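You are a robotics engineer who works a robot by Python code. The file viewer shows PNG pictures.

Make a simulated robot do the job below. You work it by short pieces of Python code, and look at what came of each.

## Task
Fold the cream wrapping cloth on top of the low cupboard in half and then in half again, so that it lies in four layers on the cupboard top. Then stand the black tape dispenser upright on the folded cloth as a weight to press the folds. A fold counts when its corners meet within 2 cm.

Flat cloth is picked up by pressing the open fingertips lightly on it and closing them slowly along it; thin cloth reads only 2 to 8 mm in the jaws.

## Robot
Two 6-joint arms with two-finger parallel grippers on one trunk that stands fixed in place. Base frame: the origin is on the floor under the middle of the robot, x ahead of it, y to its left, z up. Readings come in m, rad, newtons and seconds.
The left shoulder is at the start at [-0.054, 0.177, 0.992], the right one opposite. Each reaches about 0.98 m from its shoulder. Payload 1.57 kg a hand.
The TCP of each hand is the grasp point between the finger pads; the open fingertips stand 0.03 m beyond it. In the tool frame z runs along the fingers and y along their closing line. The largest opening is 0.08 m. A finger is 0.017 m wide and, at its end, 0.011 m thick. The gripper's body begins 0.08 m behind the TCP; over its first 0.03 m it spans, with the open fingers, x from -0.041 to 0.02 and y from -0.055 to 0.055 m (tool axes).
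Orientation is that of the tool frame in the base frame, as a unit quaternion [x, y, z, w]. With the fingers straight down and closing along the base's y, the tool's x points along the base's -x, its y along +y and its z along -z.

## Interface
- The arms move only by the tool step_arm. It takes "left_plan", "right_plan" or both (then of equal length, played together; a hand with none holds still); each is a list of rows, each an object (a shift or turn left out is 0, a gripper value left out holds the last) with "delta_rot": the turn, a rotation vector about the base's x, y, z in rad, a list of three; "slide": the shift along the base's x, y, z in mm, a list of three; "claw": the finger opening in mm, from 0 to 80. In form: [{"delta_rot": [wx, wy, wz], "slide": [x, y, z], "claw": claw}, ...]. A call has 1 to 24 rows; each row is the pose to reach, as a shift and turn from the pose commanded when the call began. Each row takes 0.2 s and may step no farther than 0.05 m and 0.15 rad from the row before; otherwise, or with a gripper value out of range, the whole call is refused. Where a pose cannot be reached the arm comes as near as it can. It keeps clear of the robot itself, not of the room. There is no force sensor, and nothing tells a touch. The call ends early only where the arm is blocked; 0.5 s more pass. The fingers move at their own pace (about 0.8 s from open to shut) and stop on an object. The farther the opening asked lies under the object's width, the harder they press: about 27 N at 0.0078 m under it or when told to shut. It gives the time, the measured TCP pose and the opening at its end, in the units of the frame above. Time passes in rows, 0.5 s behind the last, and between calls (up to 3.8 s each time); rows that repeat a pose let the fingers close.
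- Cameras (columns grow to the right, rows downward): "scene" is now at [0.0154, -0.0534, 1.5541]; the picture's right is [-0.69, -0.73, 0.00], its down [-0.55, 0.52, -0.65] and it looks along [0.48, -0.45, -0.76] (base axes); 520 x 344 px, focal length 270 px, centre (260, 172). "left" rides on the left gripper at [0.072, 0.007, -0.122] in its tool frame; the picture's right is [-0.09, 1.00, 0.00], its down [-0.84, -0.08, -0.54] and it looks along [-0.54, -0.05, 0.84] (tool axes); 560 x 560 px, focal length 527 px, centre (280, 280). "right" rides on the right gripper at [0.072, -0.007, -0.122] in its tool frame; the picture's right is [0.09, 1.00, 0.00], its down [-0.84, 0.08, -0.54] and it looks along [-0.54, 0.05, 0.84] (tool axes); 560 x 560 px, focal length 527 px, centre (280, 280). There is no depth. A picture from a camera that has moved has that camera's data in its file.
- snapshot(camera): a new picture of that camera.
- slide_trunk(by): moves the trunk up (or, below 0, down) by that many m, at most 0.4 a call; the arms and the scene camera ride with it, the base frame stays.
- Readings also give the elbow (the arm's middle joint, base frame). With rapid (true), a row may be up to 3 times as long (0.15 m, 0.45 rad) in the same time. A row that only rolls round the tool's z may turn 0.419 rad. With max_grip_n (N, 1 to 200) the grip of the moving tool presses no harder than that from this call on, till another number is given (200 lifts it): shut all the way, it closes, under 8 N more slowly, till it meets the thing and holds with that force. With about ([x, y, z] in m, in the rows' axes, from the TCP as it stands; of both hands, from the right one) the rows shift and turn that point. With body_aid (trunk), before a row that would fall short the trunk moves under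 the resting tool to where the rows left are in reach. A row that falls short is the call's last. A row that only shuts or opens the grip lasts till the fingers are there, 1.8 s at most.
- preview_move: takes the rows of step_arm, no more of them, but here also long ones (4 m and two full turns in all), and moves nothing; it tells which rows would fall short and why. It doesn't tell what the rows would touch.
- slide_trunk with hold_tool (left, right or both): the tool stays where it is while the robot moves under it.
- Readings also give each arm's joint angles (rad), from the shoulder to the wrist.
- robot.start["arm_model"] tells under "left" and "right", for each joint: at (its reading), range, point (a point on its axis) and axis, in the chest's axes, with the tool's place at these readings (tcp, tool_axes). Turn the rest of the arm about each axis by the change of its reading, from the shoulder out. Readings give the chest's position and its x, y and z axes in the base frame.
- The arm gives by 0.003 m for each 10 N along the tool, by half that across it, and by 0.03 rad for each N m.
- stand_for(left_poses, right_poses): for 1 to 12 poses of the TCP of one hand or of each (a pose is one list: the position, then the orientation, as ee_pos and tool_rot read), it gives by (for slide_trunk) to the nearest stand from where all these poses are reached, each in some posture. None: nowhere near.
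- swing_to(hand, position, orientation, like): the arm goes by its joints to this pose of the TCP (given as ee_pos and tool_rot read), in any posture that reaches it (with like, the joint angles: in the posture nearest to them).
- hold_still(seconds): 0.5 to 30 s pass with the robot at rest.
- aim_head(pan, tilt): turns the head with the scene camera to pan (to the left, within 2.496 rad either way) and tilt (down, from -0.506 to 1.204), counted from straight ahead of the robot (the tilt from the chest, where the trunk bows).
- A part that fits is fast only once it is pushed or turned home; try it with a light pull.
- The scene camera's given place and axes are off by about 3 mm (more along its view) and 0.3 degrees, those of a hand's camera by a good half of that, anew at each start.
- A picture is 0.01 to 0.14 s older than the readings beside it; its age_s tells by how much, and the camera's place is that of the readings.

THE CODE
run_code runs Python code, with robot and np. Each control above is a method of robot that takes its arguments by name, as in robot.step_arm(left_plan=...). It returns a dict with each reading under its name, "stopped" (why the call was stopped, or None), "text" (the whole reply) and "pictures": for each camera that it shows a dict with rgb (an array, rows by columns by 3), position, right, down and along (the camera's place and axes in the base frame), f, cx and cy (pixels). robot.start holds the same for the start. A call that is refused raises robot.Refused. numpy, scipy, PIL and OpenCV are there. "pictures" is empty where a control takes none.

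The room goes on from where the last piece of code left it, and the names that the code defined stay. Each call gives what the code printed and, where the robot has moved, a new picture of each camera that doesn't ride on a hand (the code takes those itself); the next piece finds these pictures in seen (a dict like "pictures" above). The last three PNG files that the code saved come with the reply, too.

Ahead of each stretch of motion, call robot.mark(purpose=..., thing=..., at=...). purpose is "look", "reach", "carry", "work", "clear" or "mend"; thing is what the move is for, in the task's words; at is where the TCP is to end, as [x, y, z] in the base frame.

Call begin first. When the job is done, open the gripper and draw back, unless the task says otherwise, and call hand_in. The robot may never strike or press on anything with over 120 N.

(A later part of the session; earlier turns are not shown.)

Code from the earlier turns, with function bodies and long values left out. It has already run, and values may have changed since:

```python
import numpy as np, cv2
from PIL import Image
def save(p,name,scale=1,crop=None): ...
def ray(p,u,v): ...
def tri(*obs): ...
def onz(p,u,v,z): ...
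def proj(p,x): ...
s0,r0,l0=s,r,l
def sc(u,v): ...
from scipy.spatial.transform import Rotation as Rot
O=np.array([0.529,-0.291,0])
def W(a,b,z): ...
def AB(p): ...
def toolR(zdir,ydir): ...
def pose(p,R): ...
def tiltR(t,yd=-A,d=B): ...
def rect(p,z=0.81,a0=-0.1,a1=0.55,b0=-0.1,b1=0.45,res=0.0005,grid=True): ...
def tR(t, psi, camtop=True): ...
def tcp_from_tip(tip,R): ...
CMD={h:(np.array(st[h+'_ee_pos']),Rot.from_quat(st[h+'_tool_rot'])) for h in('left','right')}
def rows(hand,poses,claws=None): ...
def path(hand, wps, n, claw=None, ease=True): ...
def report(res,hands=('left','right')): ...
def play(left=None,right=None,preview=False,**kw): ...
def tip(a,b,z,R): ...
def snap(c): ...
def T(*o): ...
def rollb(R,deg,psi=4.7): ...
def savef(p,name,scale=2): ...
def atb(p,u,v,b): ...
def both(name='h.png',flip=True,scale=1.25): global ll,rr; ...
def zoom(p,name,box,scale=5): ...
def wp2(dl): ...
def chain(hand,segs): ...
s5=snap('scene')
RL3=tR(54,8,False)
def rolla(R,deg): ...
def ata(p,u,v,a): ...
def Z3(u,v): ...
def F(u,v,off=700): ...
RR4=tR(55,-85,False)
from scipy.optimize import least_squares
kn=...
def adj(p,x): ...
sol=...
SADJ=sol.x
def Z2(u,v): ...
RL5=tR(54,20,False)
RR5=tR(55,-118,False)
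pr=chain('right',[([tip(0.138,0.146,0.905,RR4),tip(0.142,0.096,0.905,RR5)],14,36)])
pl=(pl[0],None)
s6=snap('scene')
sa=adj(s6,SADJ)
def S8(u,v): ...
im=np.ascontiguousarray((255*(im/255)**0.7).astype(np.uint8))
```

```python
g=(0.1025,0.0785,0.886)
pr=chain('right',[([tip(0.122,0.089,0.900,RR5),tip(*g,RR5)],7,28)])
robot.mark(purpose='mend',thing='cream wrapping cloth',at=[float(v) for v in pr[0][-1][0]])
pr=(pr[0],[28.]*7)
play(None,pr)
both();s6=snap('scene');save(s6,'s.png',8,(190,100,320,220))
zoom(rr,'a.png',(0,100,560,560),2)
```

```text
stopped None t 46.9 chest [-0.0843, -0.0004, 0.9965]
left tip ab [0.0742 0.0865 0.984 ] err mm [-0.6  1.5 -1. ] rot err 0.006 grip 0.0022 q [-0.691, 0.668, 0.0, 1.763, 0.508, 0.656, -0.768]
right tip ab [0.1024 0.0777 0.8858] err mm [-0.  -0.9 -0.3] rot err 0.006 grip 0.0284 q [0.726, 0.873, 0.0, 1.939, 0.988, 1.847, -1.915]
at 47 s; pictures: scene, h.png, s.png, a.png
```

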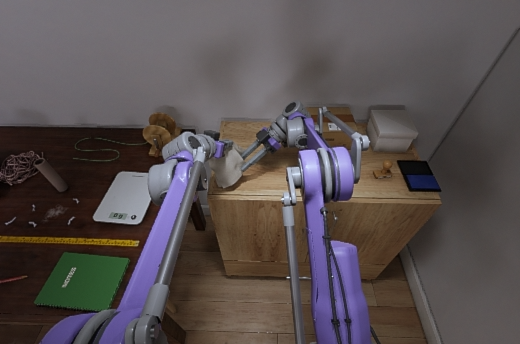

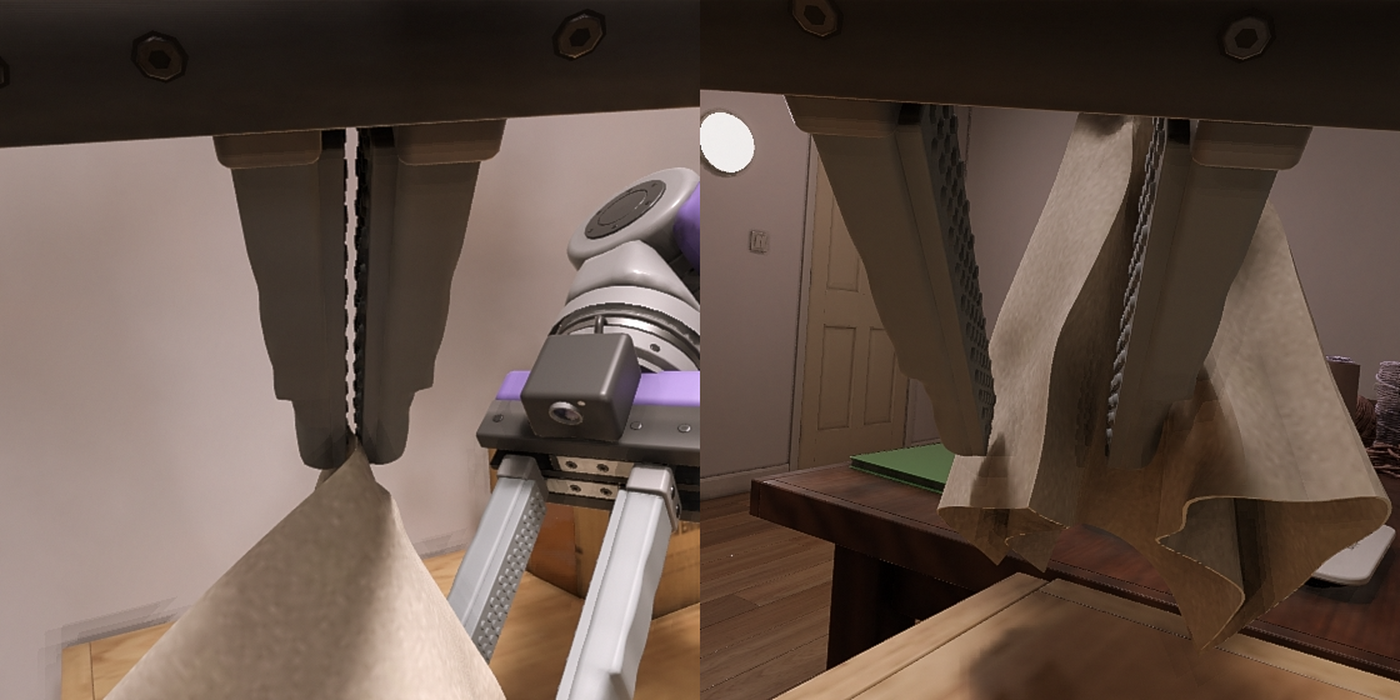

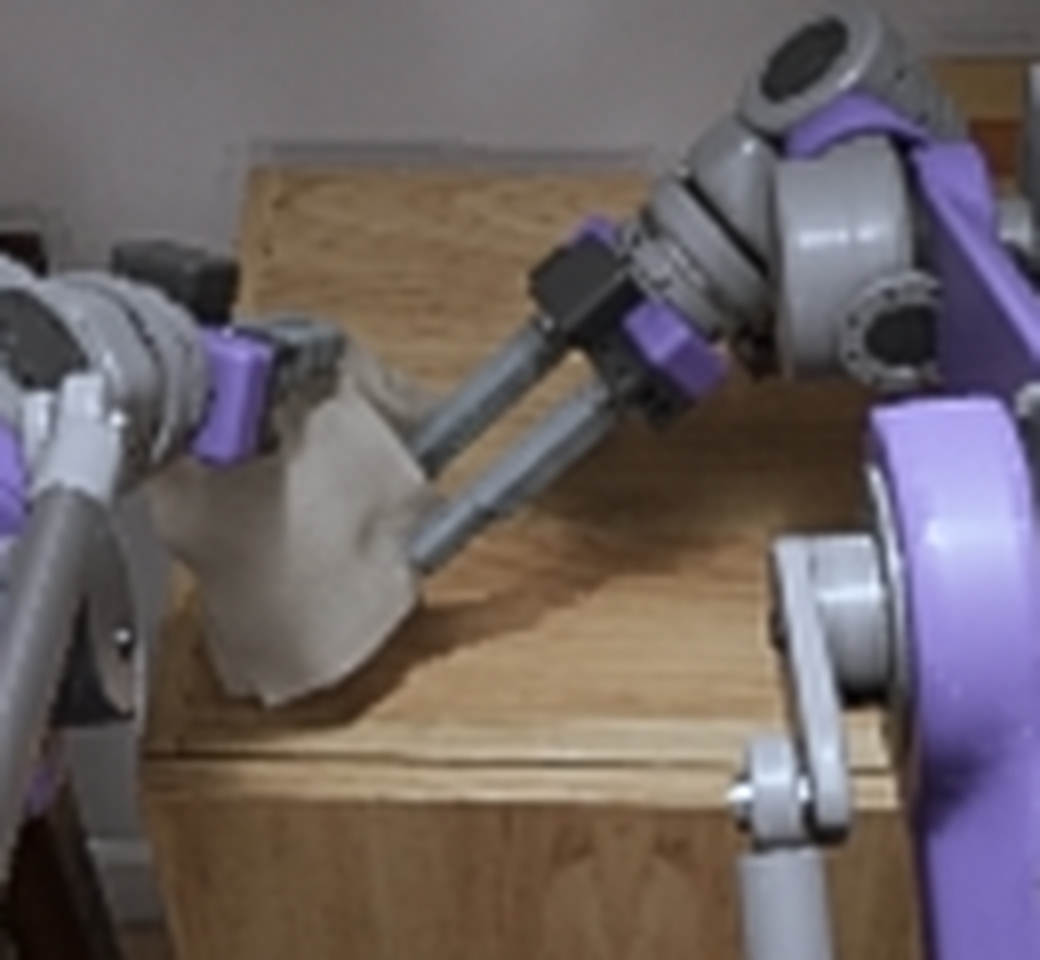

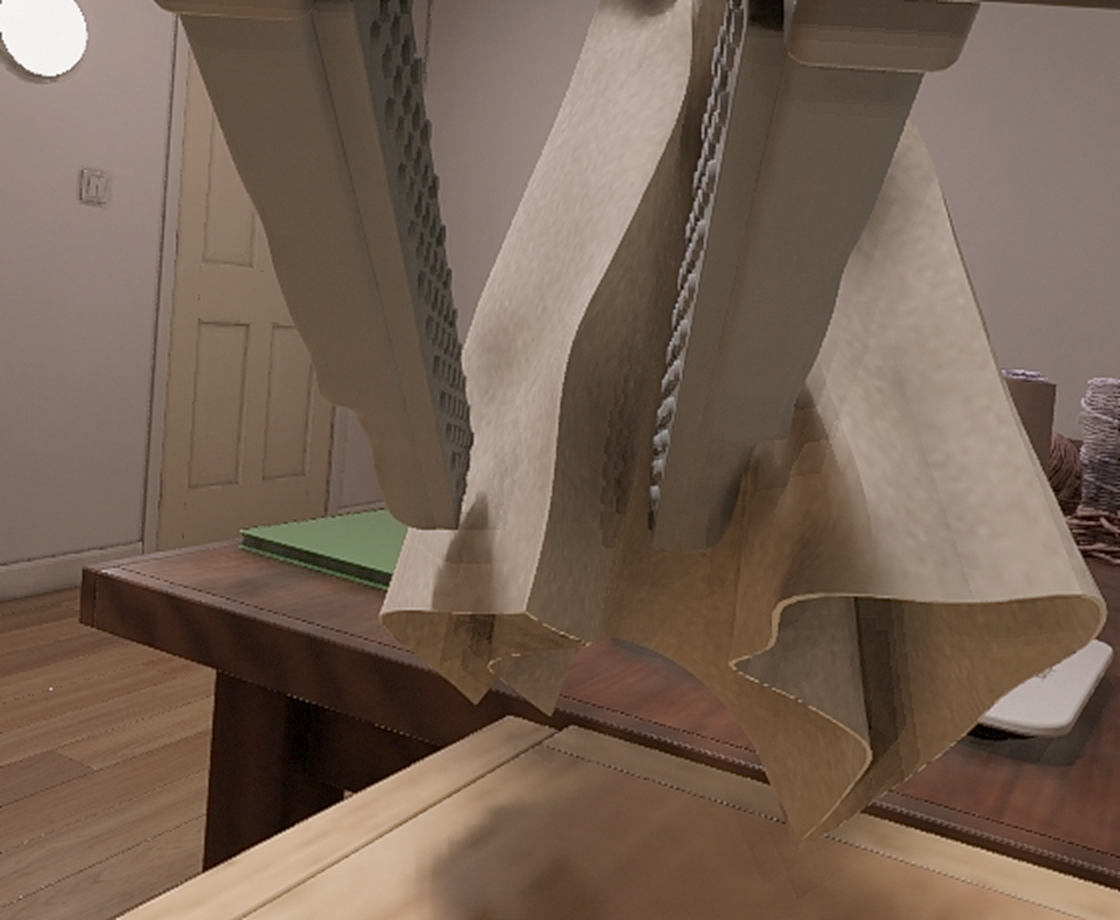

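```python
def zoom2(p,name,box,scale,lo=20,hi=170):
    ims=[snap(p)['rgb'].astype(float) for _ in range(6)] if isinstance(p,str) else [p['rgb'].astype(float)]
    a=np.mean(ims,0)[::-1,::-1];a=((a-lo)/(hi-lo)).clip(0,1)*255
    im=Image.fromarray(a.astype(np.uint8)).crop(box);im.resize((im.width*scale,im.height*scale),Image.BICUBIC).save(name)
zoom2('right','a.png',(180,380,400,480),7)
for nm,(u,v) in dict(ic=(553,712),ib=(490,665),ie=(540,653),ie2=(585,645),val=(625,640),oc=(478,703)).items():
    print(nm,[(tuple(float(q) for q in x.round(3)),round(float(np.linalg.norm(x-[0.074,0.083,0.982])),3)) for x in [ata(rr,*Z2(u,v),a) for a in(0.02,0.04,0.06,0.08,0.10)]])
```

```text
ic [((0.02, 0.035, 0.818), 0.18), ((0.04, 0.046, 0.826), 0.164), ((0.06, 0.058, 0.835), 0.15), ((0.08, 0.069, 0.844), 0.139), ((0.1, 0.08, 0.852), 0.132)]
ib [((0.02, 0.015, 0.825), 0.18), ((0.04, 0.028, 0.833), 0.162), ((0.06, 0.042, 0.841), 0.148), ((0.08, 0.055, 0.849), 0.136), ((0.1, 0.068, 0.857), 0.129)]
ie [((0.02, 0.03, 0.831), 0.169), ((0.04, 0.042, 0.839), 0.153), ((0.06, 0.054, 0.846), 0.14), ((0.08, 0.065, 0.854), 0.13), ((0.1, 0.077, 0.861), 0.124)]
ie2 [((0.02, 0.042, 0.836), 0.161), ((0.04, 0.053, 0.843), 0.146), ((0.06, 0.064, 0.85), 0.134), ((0.08, 0.074, 0.857), 0.125), ((0.1, 0.085, 0.864), 0.121)]
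val [((0.02, 0.053, 0.84), 0.155), ((0.04, 0.063, 0.846), 0.141), ((0.06, 0.072, 0.853), 0.13), ((0.08, 0.082, 0.86), 0.122), ((0.1, 0.092, 0.866), 0.119)]
oc [((0.02, 0.012, 0.814), 0.19), ((0.04, 0.026, 0.823), 0.172), ((0.06, 0.039, 0.832), 0.157), ((0.08, 0.053, 0.841), 0.144), ((0.1, 0.066, 0.85), 0.136)]
at 47 s; pictures: a.png
```

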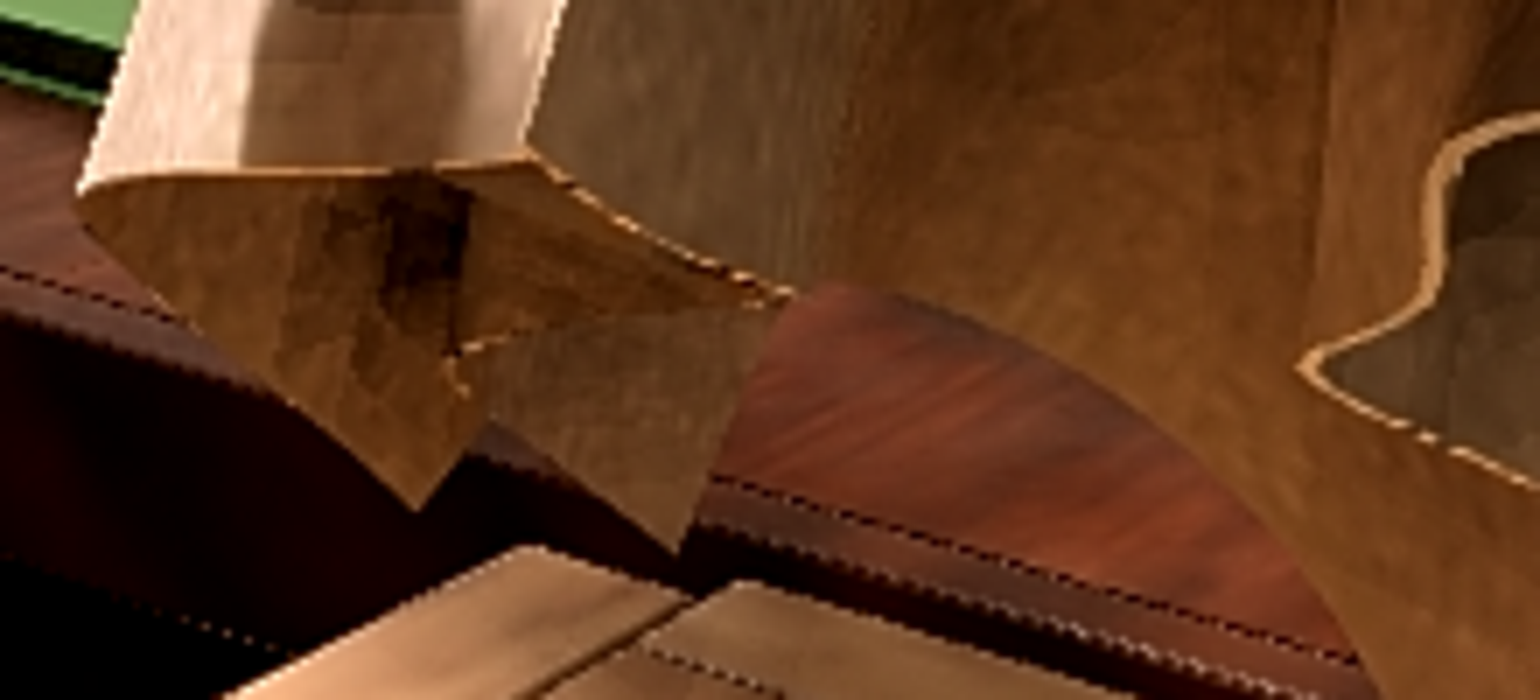

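```python
def cam_at(tipab,R,like=r0):
    p,_=tip(*tipab,R);R0=Rot.from_quat(robot.start['right_tool_rot']);p0=np.array(robot.start['right_ee_pos'])
    D=R*R0.inv();q=dict(like)
    for k in('right','down','along'): q[k]=D.apply(like[k])
    q['position']=p+D.apply(like['position']-p0);return q
v1=cam_at((0.1103,0.1425,0.8951),RR4)
D=RL5*RL3.inv();c0=W(0.0697,0.1501,0.9838);c1=W(0.0742,0.0865,0.984)
for k in('right','down','along'): v1[k]=D.apply(v1[k])
v1['position']=c1+D.apply(v1['position']-c0)
v2=cam_at((0.1424,0.0946,0.905),RR5)
print('crest',T((v1,*Z2(680,652)),(v2,*Z2(557,652))))
print('corner',T((v1,*Z2(640,805)),(v2,*Z2(765,848))),T((v1,*Z2(622,803)),(v2,*Z2(778,842))))
for a in((752,705),(752,660),(690,762)):
    print(a,[(b,T((v1,*Z2(*a)),(v2,*Z2(*b)))) for b in((798,775),(695,692),(750,645))])
print('loop',T((v1,*Z2(1035,555)),(v2,*Z2(990,660))),T((v1,*Z2(975,572)),(v2,*Z2(900,643))),T((v1,*Z2(870,605)),(v2,*Z2(780,640))))
print('valley',T((v1,*Z2(525,675)),(v2,*Z2(610,662))),T((v1,*Z2(570,715)),(v2,*Z2(700,710))))
zoom2('right','a.png',(320,370,560,540),6)
```

```text
crest (array([0.1267, 0.0855, 0.8754]), [0.0004, 0.0004])
corner (array([0.0622, 0.1052, 0.8208]), [0.0003, 0.0003]) (array([0.0517, 0.1047, 0.8171]), [0.0004, 0.0004])
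(752, 705) [((798, 775), (array([0.0857, 0.1181, 0.8502]), [0.0015, 0.0015])), ((695, 692), (array([0.111 , 0.1049, 0.8651]), [0.0033, 0.0033])), ((750, 645), (array([0.101 , 0.1096, 0.8671]), [0.0088, 0.0088]))]
(752, 660) [((798, 775), (array([0.0864, 0.1181, 0.8549]), [0.0056, 0.0056])), ((695, 692), (array([0.1102, 0.1051, 0.8686]), [0.0003, 0.0003])), ((750, 645), (array([0.099 , 0.11  , 0.8704]), [0.005, 0.005]))]
(690, 762) [((798, 775), (array([0.0688, 0.1124, 0.8373]), [0.0038, 0.0038])), ((695, 692), (array([0.1   , 0.0991, 0.856 ]), [0.0081, 0.0081])), ((750, 645), (array([0.0909, 0.1038, 0.8585]), [0.0142, 0.0142]))]
loop (array([0.1158, 0.1543, 0.8881]), [0.001, 0.001]) (array([0.1171, 0.1413, 0.8867]), [0.0004, 0.0004]) (array([0.1169, 0.1219, 0.8817]), [0.0013, 0.0013])
valley (array([0.0815, 0.0729, 0.8579]), [0.0013, 0.0013]) (array([0.0634, 0.0874, 0.8445]), [0.0026, 0.0026])
at 47 s; pictures: a.png
```

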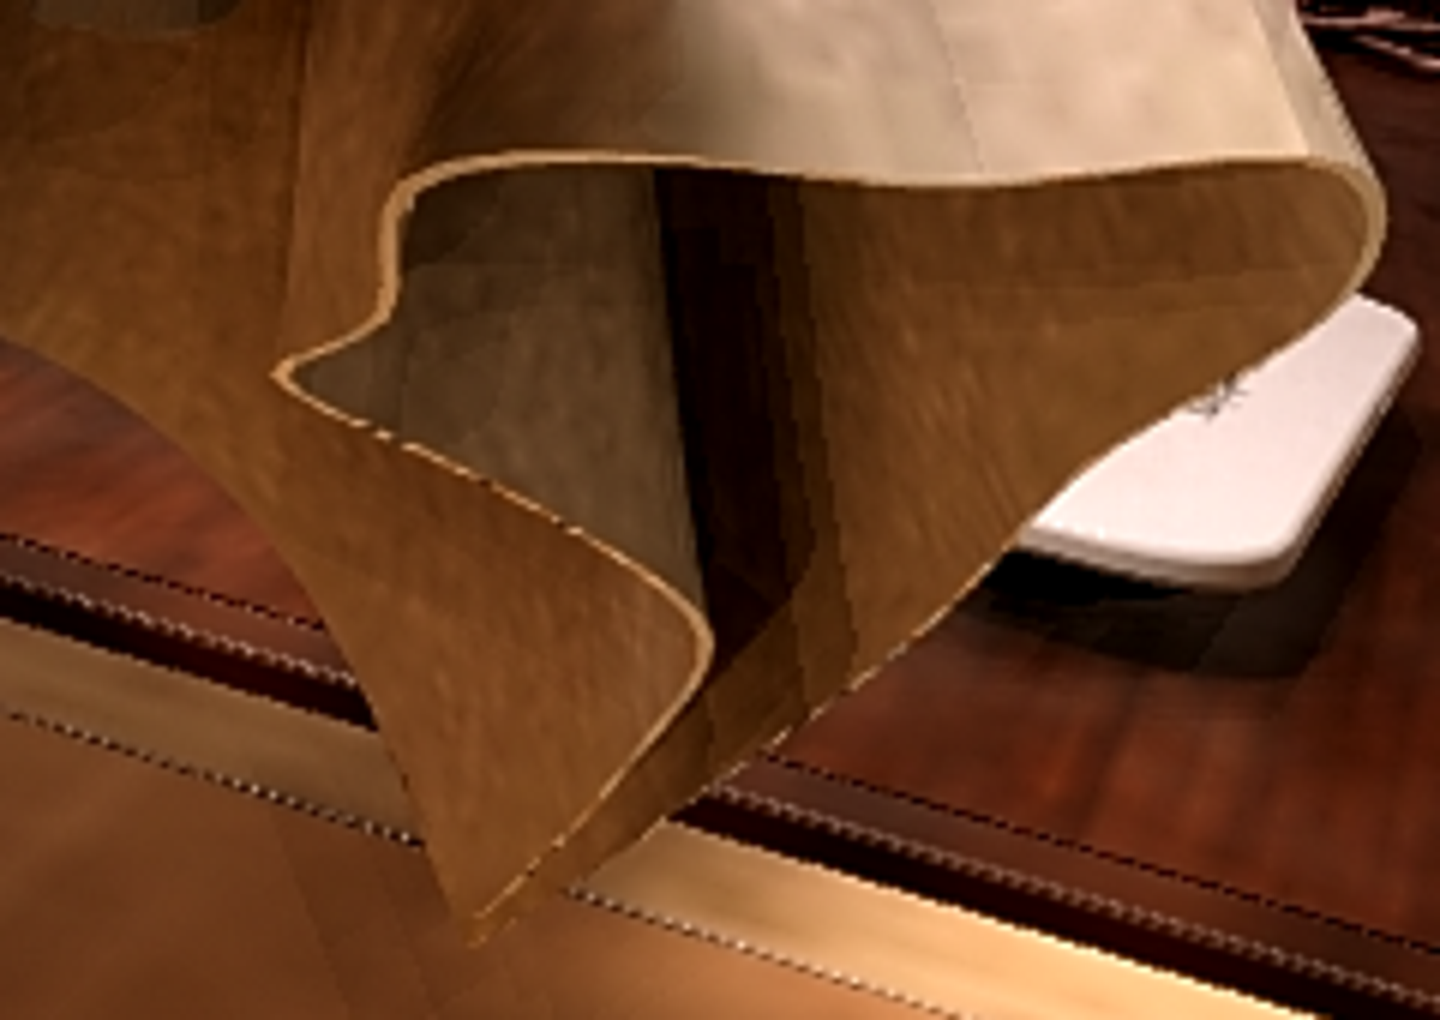

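```python
RL6=tR(54,40,False);RR6=tR(118,-130,False)
print(AB(O+RR6.apply([0,0,1])).round(2),AB(O+RR6.apply([1,0,0])).round(2))
LT=(0.055,-0.04,1.25)
gr=np.array([LT[0]-0.0097-0.006,LT[1]+0.0232-0.005,LT[2]-0.165+0.018])
zv=AB(O+RR6.apply([0,0,1]));so=gr-0.06*zv;print(gr,so)
pl=chain('left',[([tip(0.075,0.085,0.985,RL5)],3,None),([tip(0.068,0.04,1.12,tR(54,29,False)),tip(*LT,RL6)],21,None)]);pl=(pl[0],None)
pr=chain('right',[([tip(0.145,0.10,0.92,RR5),tip(0.165,0.10,1.0,tR(75,-122,False)),tip(0.135,0.06,1.07,tR(100,-127,False)),tip(*so,RR6)],24,44)])
play(pl,pr,preview=True)
for i in range(0,24,2):
    p,R=pr[0][i+1];q,Q=pl[0][i+1]
    print(i+1,'tip',AB(p+R.apply([0,0,.03])).round(3),'cam',AB(p+R.apply([0.072,0,-0.122])).round(3),'wrist',AB(p+R.apply([0,0,-0.222])).round(3),'L',AB(q+Q.apply([0,0,.03])).round(3))
print(robot.preview_move(left_plan=rows('left',[pl[0][-1]]*2),right_plan=rows('right',[pr[0][-1],tip(*gr,RR6)]))['text'])
```

```text
[-0.68 -0.57  0.47] [-0.36 -0.3  -0.88]
[ 0.0393 -0.0218  1.103 ] [0.07988405 0.01225407 1.07483234]
right hand would fall short: row 8, 9, 10, 11, 12, 13, 14, 15, 16, 17, 18, 19, 20, 21, 22, 23, 24 (row 8: joint 5 at its end (1 is at the shoulder); short by 0.012 m and 0.052 rad; no clear posture reaches the last pose from here; it does with the tool turned by [0.017, 0.122, -0.227] rad about the base axes; with body_aid the robot looks for a place from which the rows are in reach)
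1 tip [0.122 0.089 0.899] cam [0.269 0.167 0.927] wrist [0.305 0.186 1.043] L [0.075 0.085 0.985]
3 tip [0.142 0.099 0.916] cam [0.289 0.177 0.944] wrist [0.325 0.196 1.061] L [0.075 0.083 0.993]
5 tip [0.153 0.101 0.94 ] cam [0.299 0.182 0.954] wrist [0.343 0.207 1.066] L [0.074 0.078 1.014]
7 tip [0.161 0.102 0.969] cam [0.306 0.186 0.963] wrist [0.36  0.219 1.068] L [0.073 0.07  1.04 ]
9 tip [0.165 0.1   0.997] cam [0.306 0.188 0.969] wrist [0.371 0.228 1.066] L [0.071 0.06  1.069]
11 tip [0.163 0.094 1.023] cam [0.297 0.183 0.974] wrist [0.371 0.231 1.06 ] L [0.069 0.048 1.101]
13 tip [0.154 0.082 1.049] cam [0.28  0.169 0.979] wrist [0.361 0.226 1.053] L [0.067 0.034 1.132]
15 tip [0.142 0.067 1.066] cam [0.257 0.152 0.978] wrist [0.343 0.216 1.038] L [0.065 0.019 1.163]
17 tip [0.129 0.053 1.072] cam [0.233 0.134 0.967] wrist [0.323 0.203 1.014] L [0.062 0.002 1.191]
19 tip [0.112 0.038 1.074] cam [0.205 0.113 0.956] wrist [0.298 0.186 0.991] L [ 0.059 -0.014  1.216]
21 tip [0.094 0.024 1.075] cam [0.178 0.093 0.947] wrist [0.272 0.169 0.972] L [ 0.057 -0.029  1.236]
23 tip [0.08  0.012 1.075] cam [0.157 0.077 0.94 ] wrist [0.25  0.155 0.957] L [ 0.055 -0.04   1.25 ]
right hand would fall short: row 1, 2 (row 1: joint 5 at its end (1 is at the shoulder); short by 0.121 m and 0.803 rad; no clear posture reaches the last pose from here; it does with the tool turned by [0.017, 0.122, -0.227] rad about the base axes; with body_aid the robot looks for a place from which the rows are in reach)
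at 47 s; pictures: scene
```

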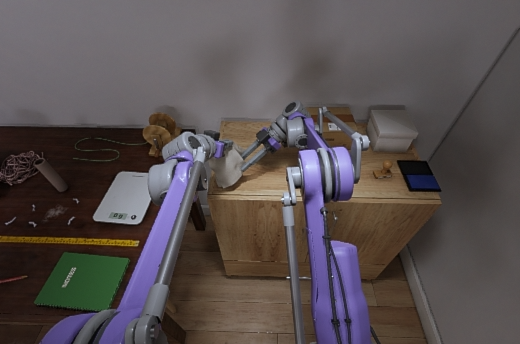

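```python
RL6=tR(54,48,False);RR6=tR(118,-111,False)
LT=(0.05,-0.045,1.25)
th=np.radians(28);ca,cb=-0.017*np.cos(th)+0.0185*np.sin(th),0.017*np.sin(th)+0.0185*np.cos(th)
zv=AB(O+RR6.apply([0,0,1]))
gr=np.array([LT[0]+ca-0.007,LT[1]+cb-0.003,LT[2]-0.165+0.018]);so=gr-0.06*zv;print(gr,so)
pl=chain('left',[([tip(0.075,0.085,0.985,RL5)],3,None),([tip(0.066,0.035,1.12,tR(54,33,False)),tip(*LT,RL6)],21,None)]);pl=(pl[0],None)
pr=chain('right',[([tip(0.145,0.10,0.92,tR(55,-116,False)),tip(0.165,0.09,1.0,tR(75,-111,False)),tip(0.14,0.04,1.07,tR(100,-111,False)),tip(*so,RR6)],24,44)])
play(pl,pr,preview=True)
for i in range(0,24,3):
    p,R=pr[0][i+2];q,Q=pl[0][i+2]
    print(i+2,'tip',AB(p+R.apply([0,0,.03])).round(3),'cam',AB(p+R.apply([0.072,0,-0.122])).round(3),'wrist',AB(p+R.apply([0,0,-0.222])).round(3),'L',AB(q+Q.apply([0,0,.03])).round(3))
print(robot.preview_move(left_plan=rows('left',pl[0][2::3]+[pl[0][-1]]),right_plan=rows('right',pr[0][2::3]+[tip(*gr,RR6)]))['text'])
```

```text
[ 0.03667511 -0.02368445  1.103     ] [ 0.08613501 -0.00469858  1.07483234]
right hand would fall short: row 13, 14, 15, 16 (row 13: joint 5 at its end (1 is at the shoulder); short by 0.014 m and 0.07 rad; another posture of the arm reaches the last pose; with body_aid the robot looks for a place from which the rows are in reach)
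2 tip [0.133 0.096 0.907] cam [0.281 0.171 0.935] wrist [0.318 0.189 1.051] L [0.075 0.085 0.985]
5 tip [0.151 0.098 0.939] cam [0.303 0.168 0.954] wrist [0.349 0.189 1.066] L [0.074 0.077 1.013]
8 tip [0.162 0.093 0.982] cam [0.317 0.156 0.966] wrist [0.381 0.182 1.068] L [0.071 0.063 1.054]
11 tip [0.165 0.082 1.021] cam [0.316 0.14  0.974] wrist [0.398 0.172 1.06 ] L [0.068 0.044 1.1  ]
14 tip [0.153 0.057 1.058] cam [0.292 0.11  0.98 ] wrist [0.388 0.147 1.047] L [0.063 0.022 1.147]
17 tip [0.134 0.034 1.072] cam [0.257 0.081 0.967] wrist [0.363 0.122 1.015] L [ 0.059 -0.004  1.19 ]
20 tip [0.108 0.012 1.075] cam [0.215 0.053 0.951] wrist [0.327 0.096 0.981] L [ 0.054 -0.027  1.226]
23 tip [ 0.086 -0.005  1.075] cam [0.18  0.031 0.94 ] wrist [0.294 0.075 0.957] L [ 0.05  -0.045  1.25 ]
right hand would fall short: row 5 (row 5: joint 5 at its end (1 is at the shoulder); short by 0.041 m and 0.209 rad; the last pose is in reach with the trunk moved by -0.05 m; with body_aid the robot looks for a place from which the rows are in reach)
at 47 s; pictures: scene
```

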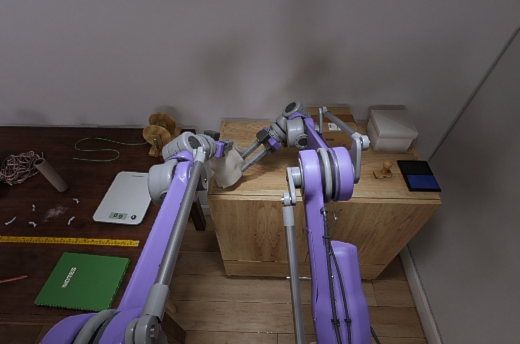

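```python
RR6=tR(118,-108,False);zv=AB(O+RR6.apply([0,0,1]));so=gr-0.06*zv
pr=chain('right',[([tip(0.145,0.10,0.92,tR(55,-114,False)),tip(0.16,0.085,1.0,tR(75,-104,False)),tip(0.13,0.035,1.07,tR(100,-104,False)),tip(*so,RR6)],24,44)])
t1=robot.preview_move(left_plan=rows('left',*pl),right_plan=rows('right',*pr))['text'];print(t1)
t2=robot.preview_move(left_plan=rows('left',pl[0][2::3]+[pl[0][-1]]),right_plan=rows('right',pr[0][2::3]+[tip(*gr,RR6)]))['text'];print(t2)
if t1.startswith('every') and t2.startswith('every'):
    robot.mark(purpose='mend',thing='cream wrapping cloth',at=[float(v) for v in pr[0][-1][0]])
    play(pl,pr)
    both();s6=snap('scene');save(s6,'s.png',4,(130,40,400,260))
    zoom(rr,'a.png',(0,0,560,560),2)
```

```text
every row is in reach
every row is in reach
stopped None t 52.6 chest [-0.0843, -0.0004, 0.9966]
left tip ab [ 0.0494 -0.0444  1.2492] err mm [-0.6  0.6 -0.8] rot err 0.003 grip 0.0022 q [-0.524, 0.545, 0.0, 0.962, 0.86, 1.121, -1.388]
right tip ab [ 0.0873 -0.0085  1.0734] err mm [ 0.3 -1.2 -1.4] rot err 0.003 grip 0.0441 q [0.723, 0.745, 0.0, 2.377, 2.145, 1.84, -1.546]
at 54 s; pictures: scene, h.png, s.png, a.png
```

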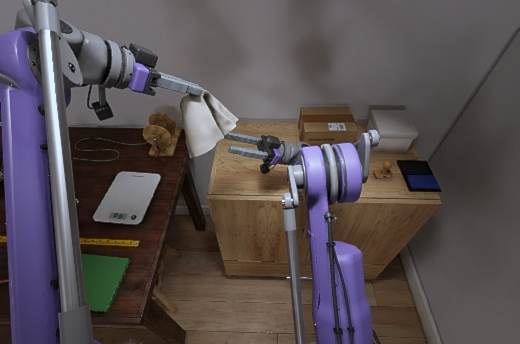

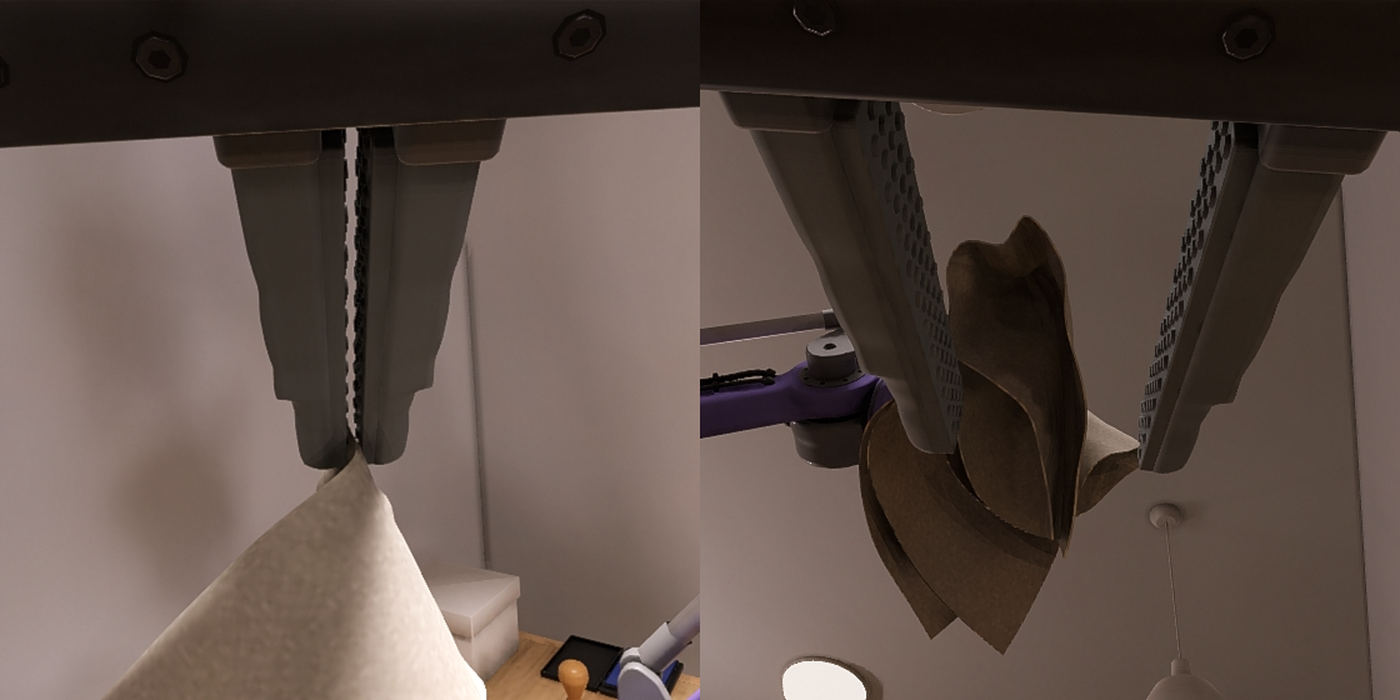

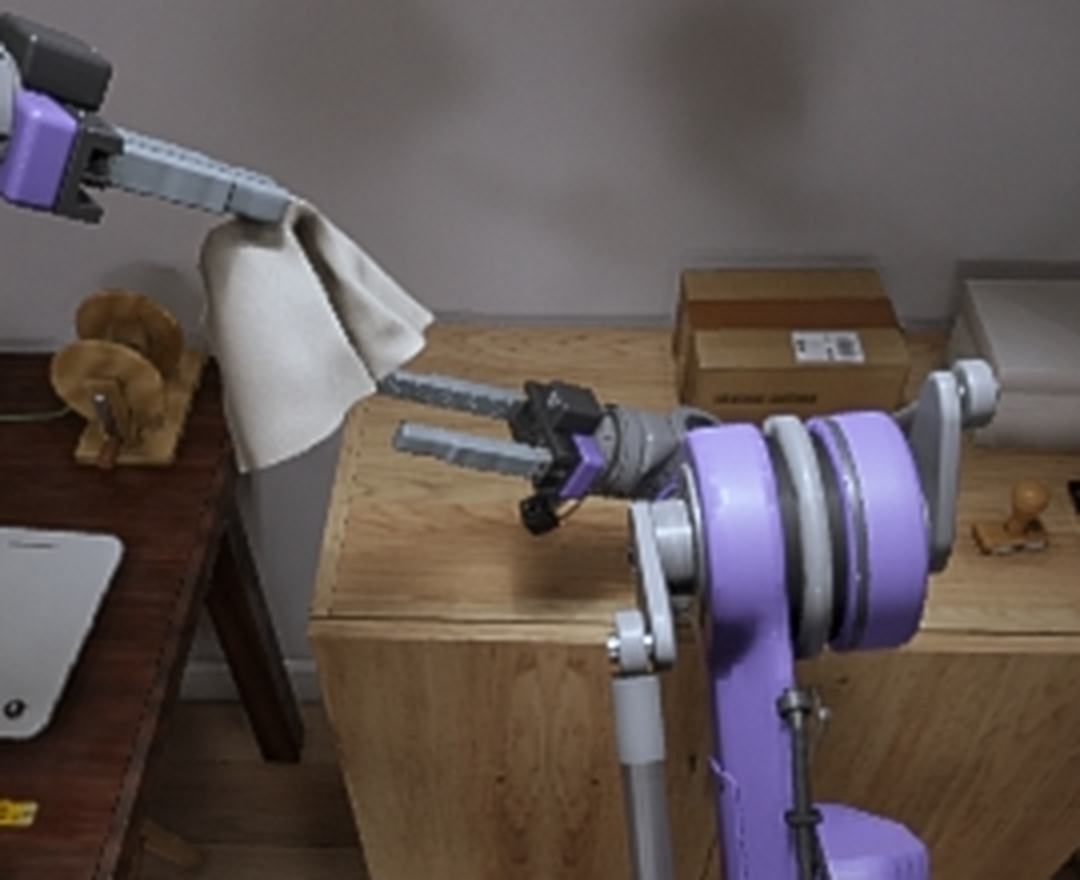

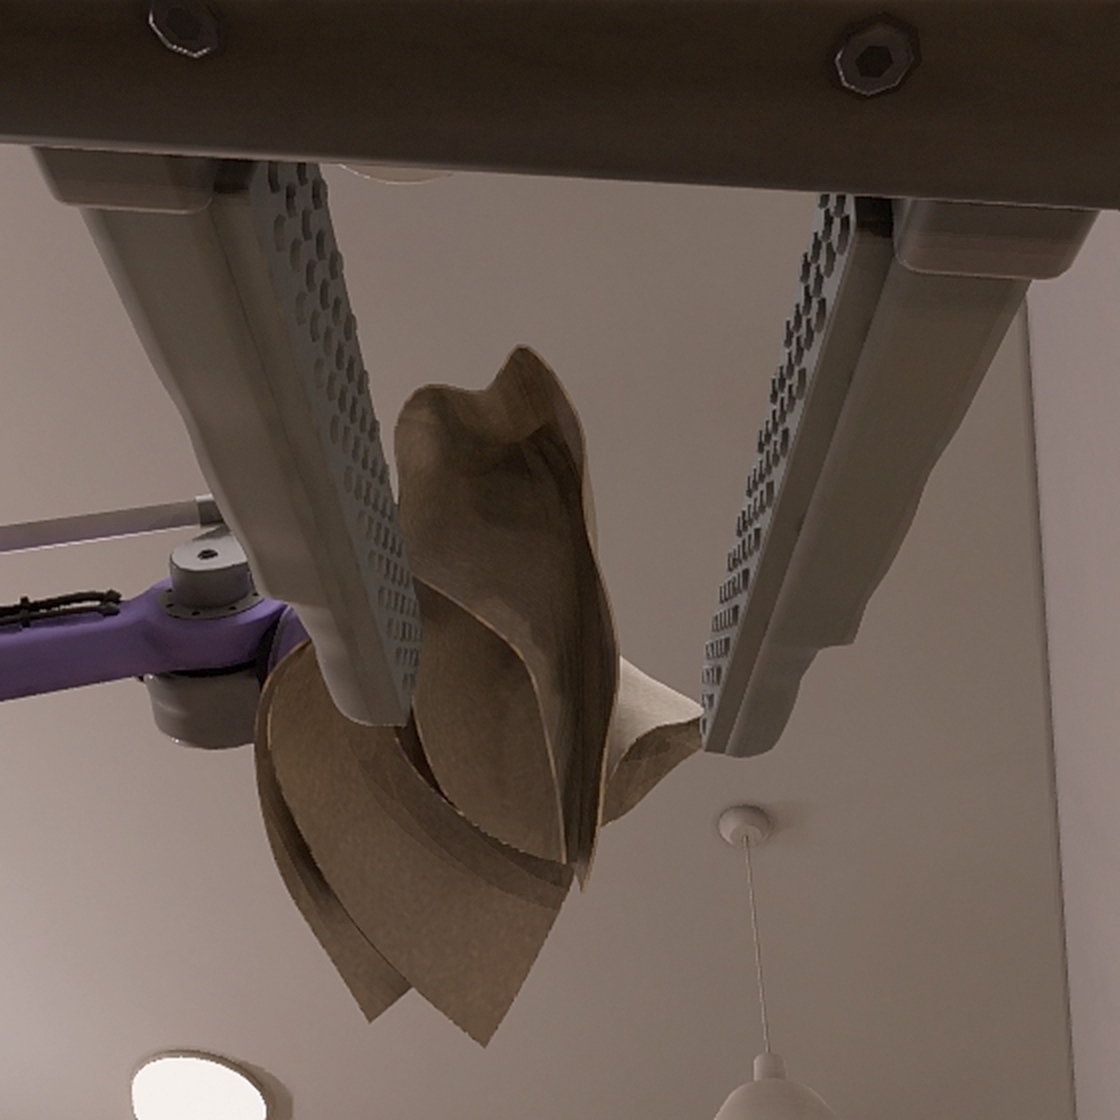

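```python
zoom2('right','a.png',(110,160,370,540),4,lo=10,hi=110)
def flip2(p,x): return ((560-proj(p,W(*x)))*2).round(0)
print('crest',flip2(rr,(0.101,-0.067,1.141)),'outer corner',flip2(rr,(0.0494+0.0-0.001,-0.0444+0.022,1.086)),'C',flip2(rr,(0.05,-0.046,1.245)))
print(AB(rr['position']))
```

```text
crest [308. 505.] outer corner [547. 832.] C [520. 488.]
[0.1796494 0.0285885 0.9394   ]
at 55 s; pictures: a.png
```

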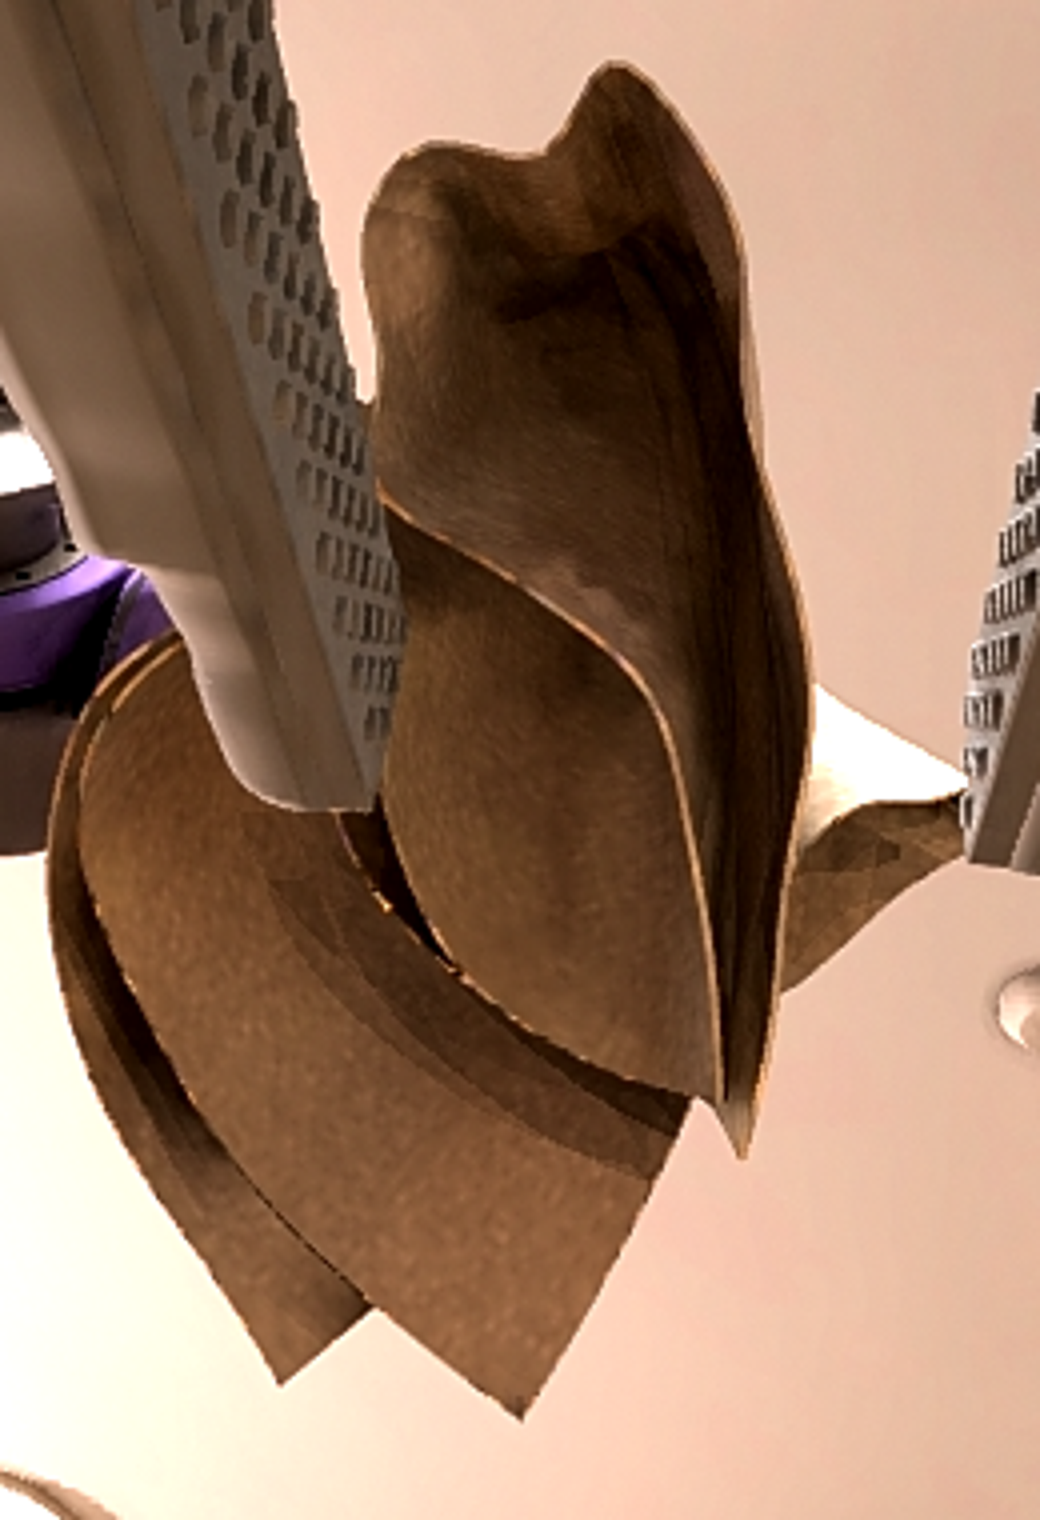

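```python
robot.mark(purpose='look',thing='cream wrapping cloth',at=[float(v) for v in CMD['right'][0]])
play(None,([CMD['right']],[80.]))
rr=snap('right');v4=rr;s6=snap('scene')
zoom2('right','a.png',(90,160,380,540),4,lo=10,hi=110)
save(s6,'s.png',10,(170,80,270,170))
```

```text
stopped None t 55.3 chest [-0.0843, -0.0004, 0.9966]
left tip ab [ 0.0497 -0.0442  1.2491] err mm [-0.3  0.7 -0.9] rot err 0.003 grip 0.0022 q [-0.524, 0.545, 0.0, 0.963, 0.86, 1.121, -1.388]
right tip ab [ 0.0874 -0.0082  1.0736] err mm [ 0.3 -0.9 -1.2] rot err 0.004 grip 0.08 q [0.724, 0.745, 0.0, 2.375, 2.143, 1.84, -1.546]
at 55 s; pictures: scene, a.png, s.png
```

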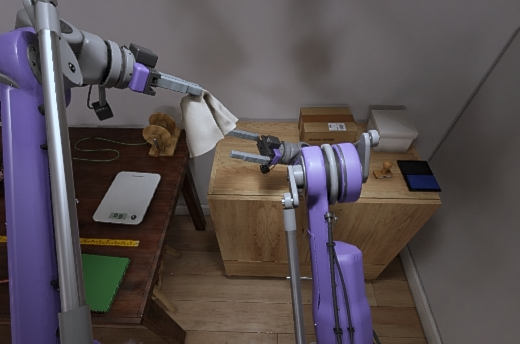

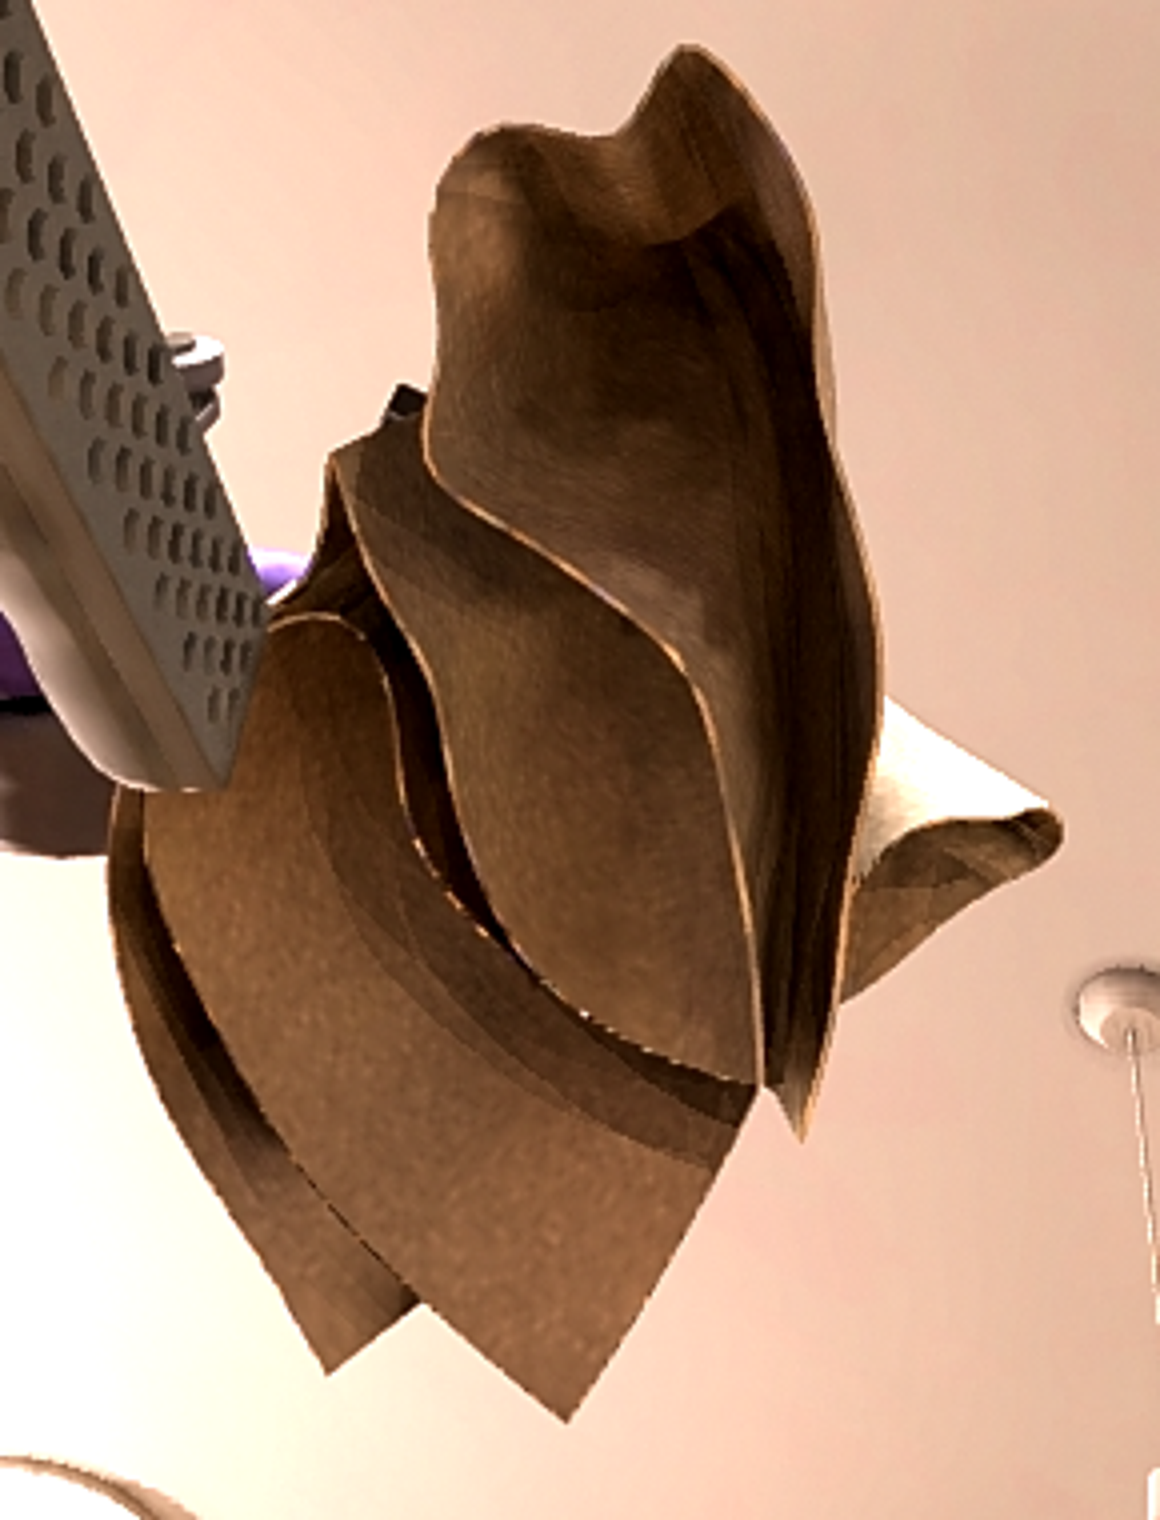

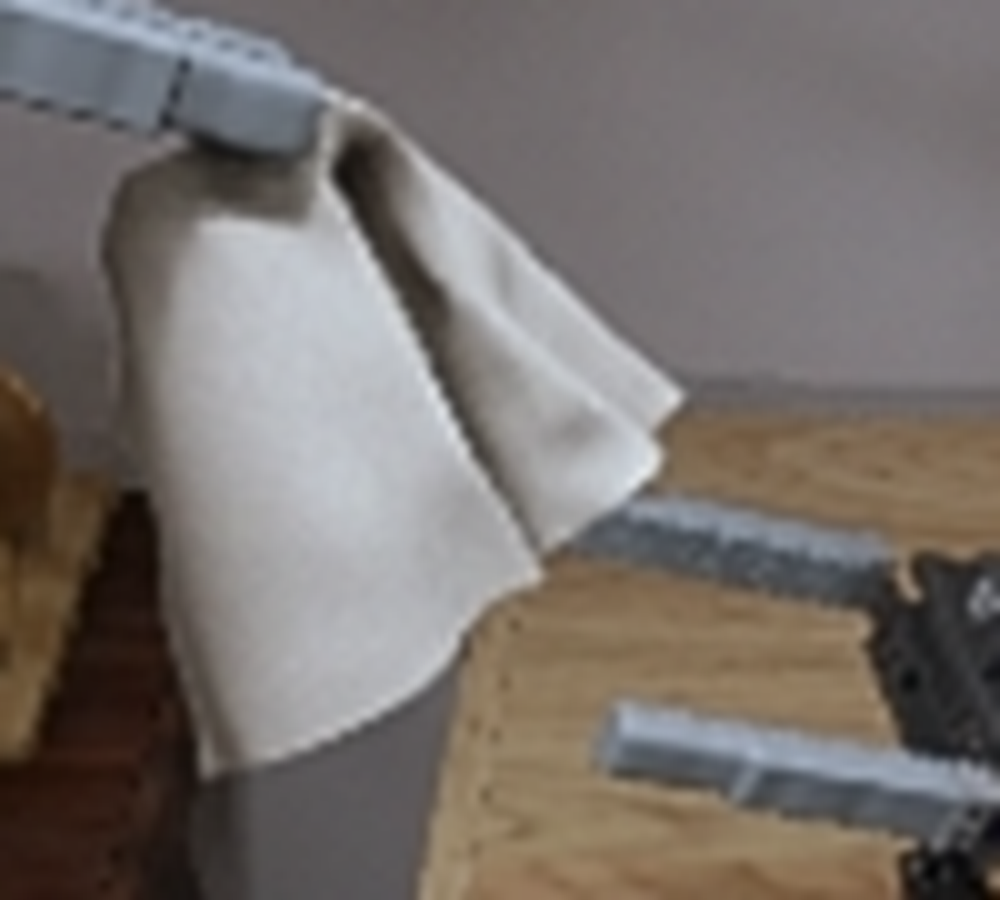

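```python
def Z4(u,v): return 560-(90+u/4),560-(160+v/4)
for nm,uv,z in(('outer',(760,1085),1.0859),('inner',(803,1140),1.0822),('outer short edge',(690,670),1.115),('inner short',(882,660),1.115),('long edge',(520,955),1.11),('crest',(333,460),1.1405),('near o',(327,1375),1.090),('near i',(567,1422),1.086)):
    print(nm,AB(onz(rr,*Z4(*uv),z)).round(4))
sa=adj(s6,SADJ)
print('crest',T((rr,*Z4(333,460)),(sa,170+54.3,80+57.5)),'near',T((rr,*Z4(327,1375)),(sa,170+20.5,80+78)),'FM',T((rr,*Z4(688,45)),(sa,170+68.8,80+39.7)))
```

```text
outer [ 0.0404 -0.0218  1.0859]
inner [ 0.0363 -0.0184  1.0822]
outer short edge [ 0.0692 -0.0235  1.115 ]
inner short [ 0.0661 -0.0043  1.115 ]
long edge [ 0.0408 -0.0505  1.11  ]
crest [ 0.0887 -0.0622  1.1405]
near o [ 0.0037 -0.082   1.09  ]
near i [-0.0034 -0.0556  1.086 ]
crest (array([ 0.0929, -0.0579,  1.1325]), [0.0007, 0.0007]) near (array([ 0.0085, -0.0797,  1.0851]), [0.001, 0.001]) FM (array([ 0.1233, -0.0114,  1.1489]), [0.0012, 0.0012])
at 55 s; pictures: none, as the robot has not moved
```

```python
pr=path('right',[tip(0.0375,-0.0205,1.097,RR6)],7)
pr=(pr[0],[50,34,34,34,34,34,34])
robot.mark(purpose='mend',thing='cream wrapping cloth',at=[float(v) for v in pr[0][-1][0]])
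play(None,pr)
rr=snap('right');v5=rr;s6=snap('scene')
zoom2('right','a.png',(90,160,430,540),3,lo=10,hi=120)
save(s6,'s.png',10,(170,80,270,170))
print('outer/inner by two views')
```

```text
stopped None t 57.1 chest [-0.0843, -0.0004, 0.9966]
left tip ab [ 0.0496 -0.0442  1.249 ] err mm [-0.4  0.8 -1. ] rot err 0.003 grip 0.0022 q [-0.524, 0.545, 0.0, 0.963, 0.86, 1.121, -1.388]
right tip ab [ 0.0375 -0.0208  1.096 ] err mm [-0.1 -0.3 -1. ] rot err 0.004 grip 0.0344 q [0.634, 0.675, 0.0, 2.335, 2.131, 1.765, -1.597]
outer/inner by two views
at 57 s; pictures: scene, a.png, s.png
```

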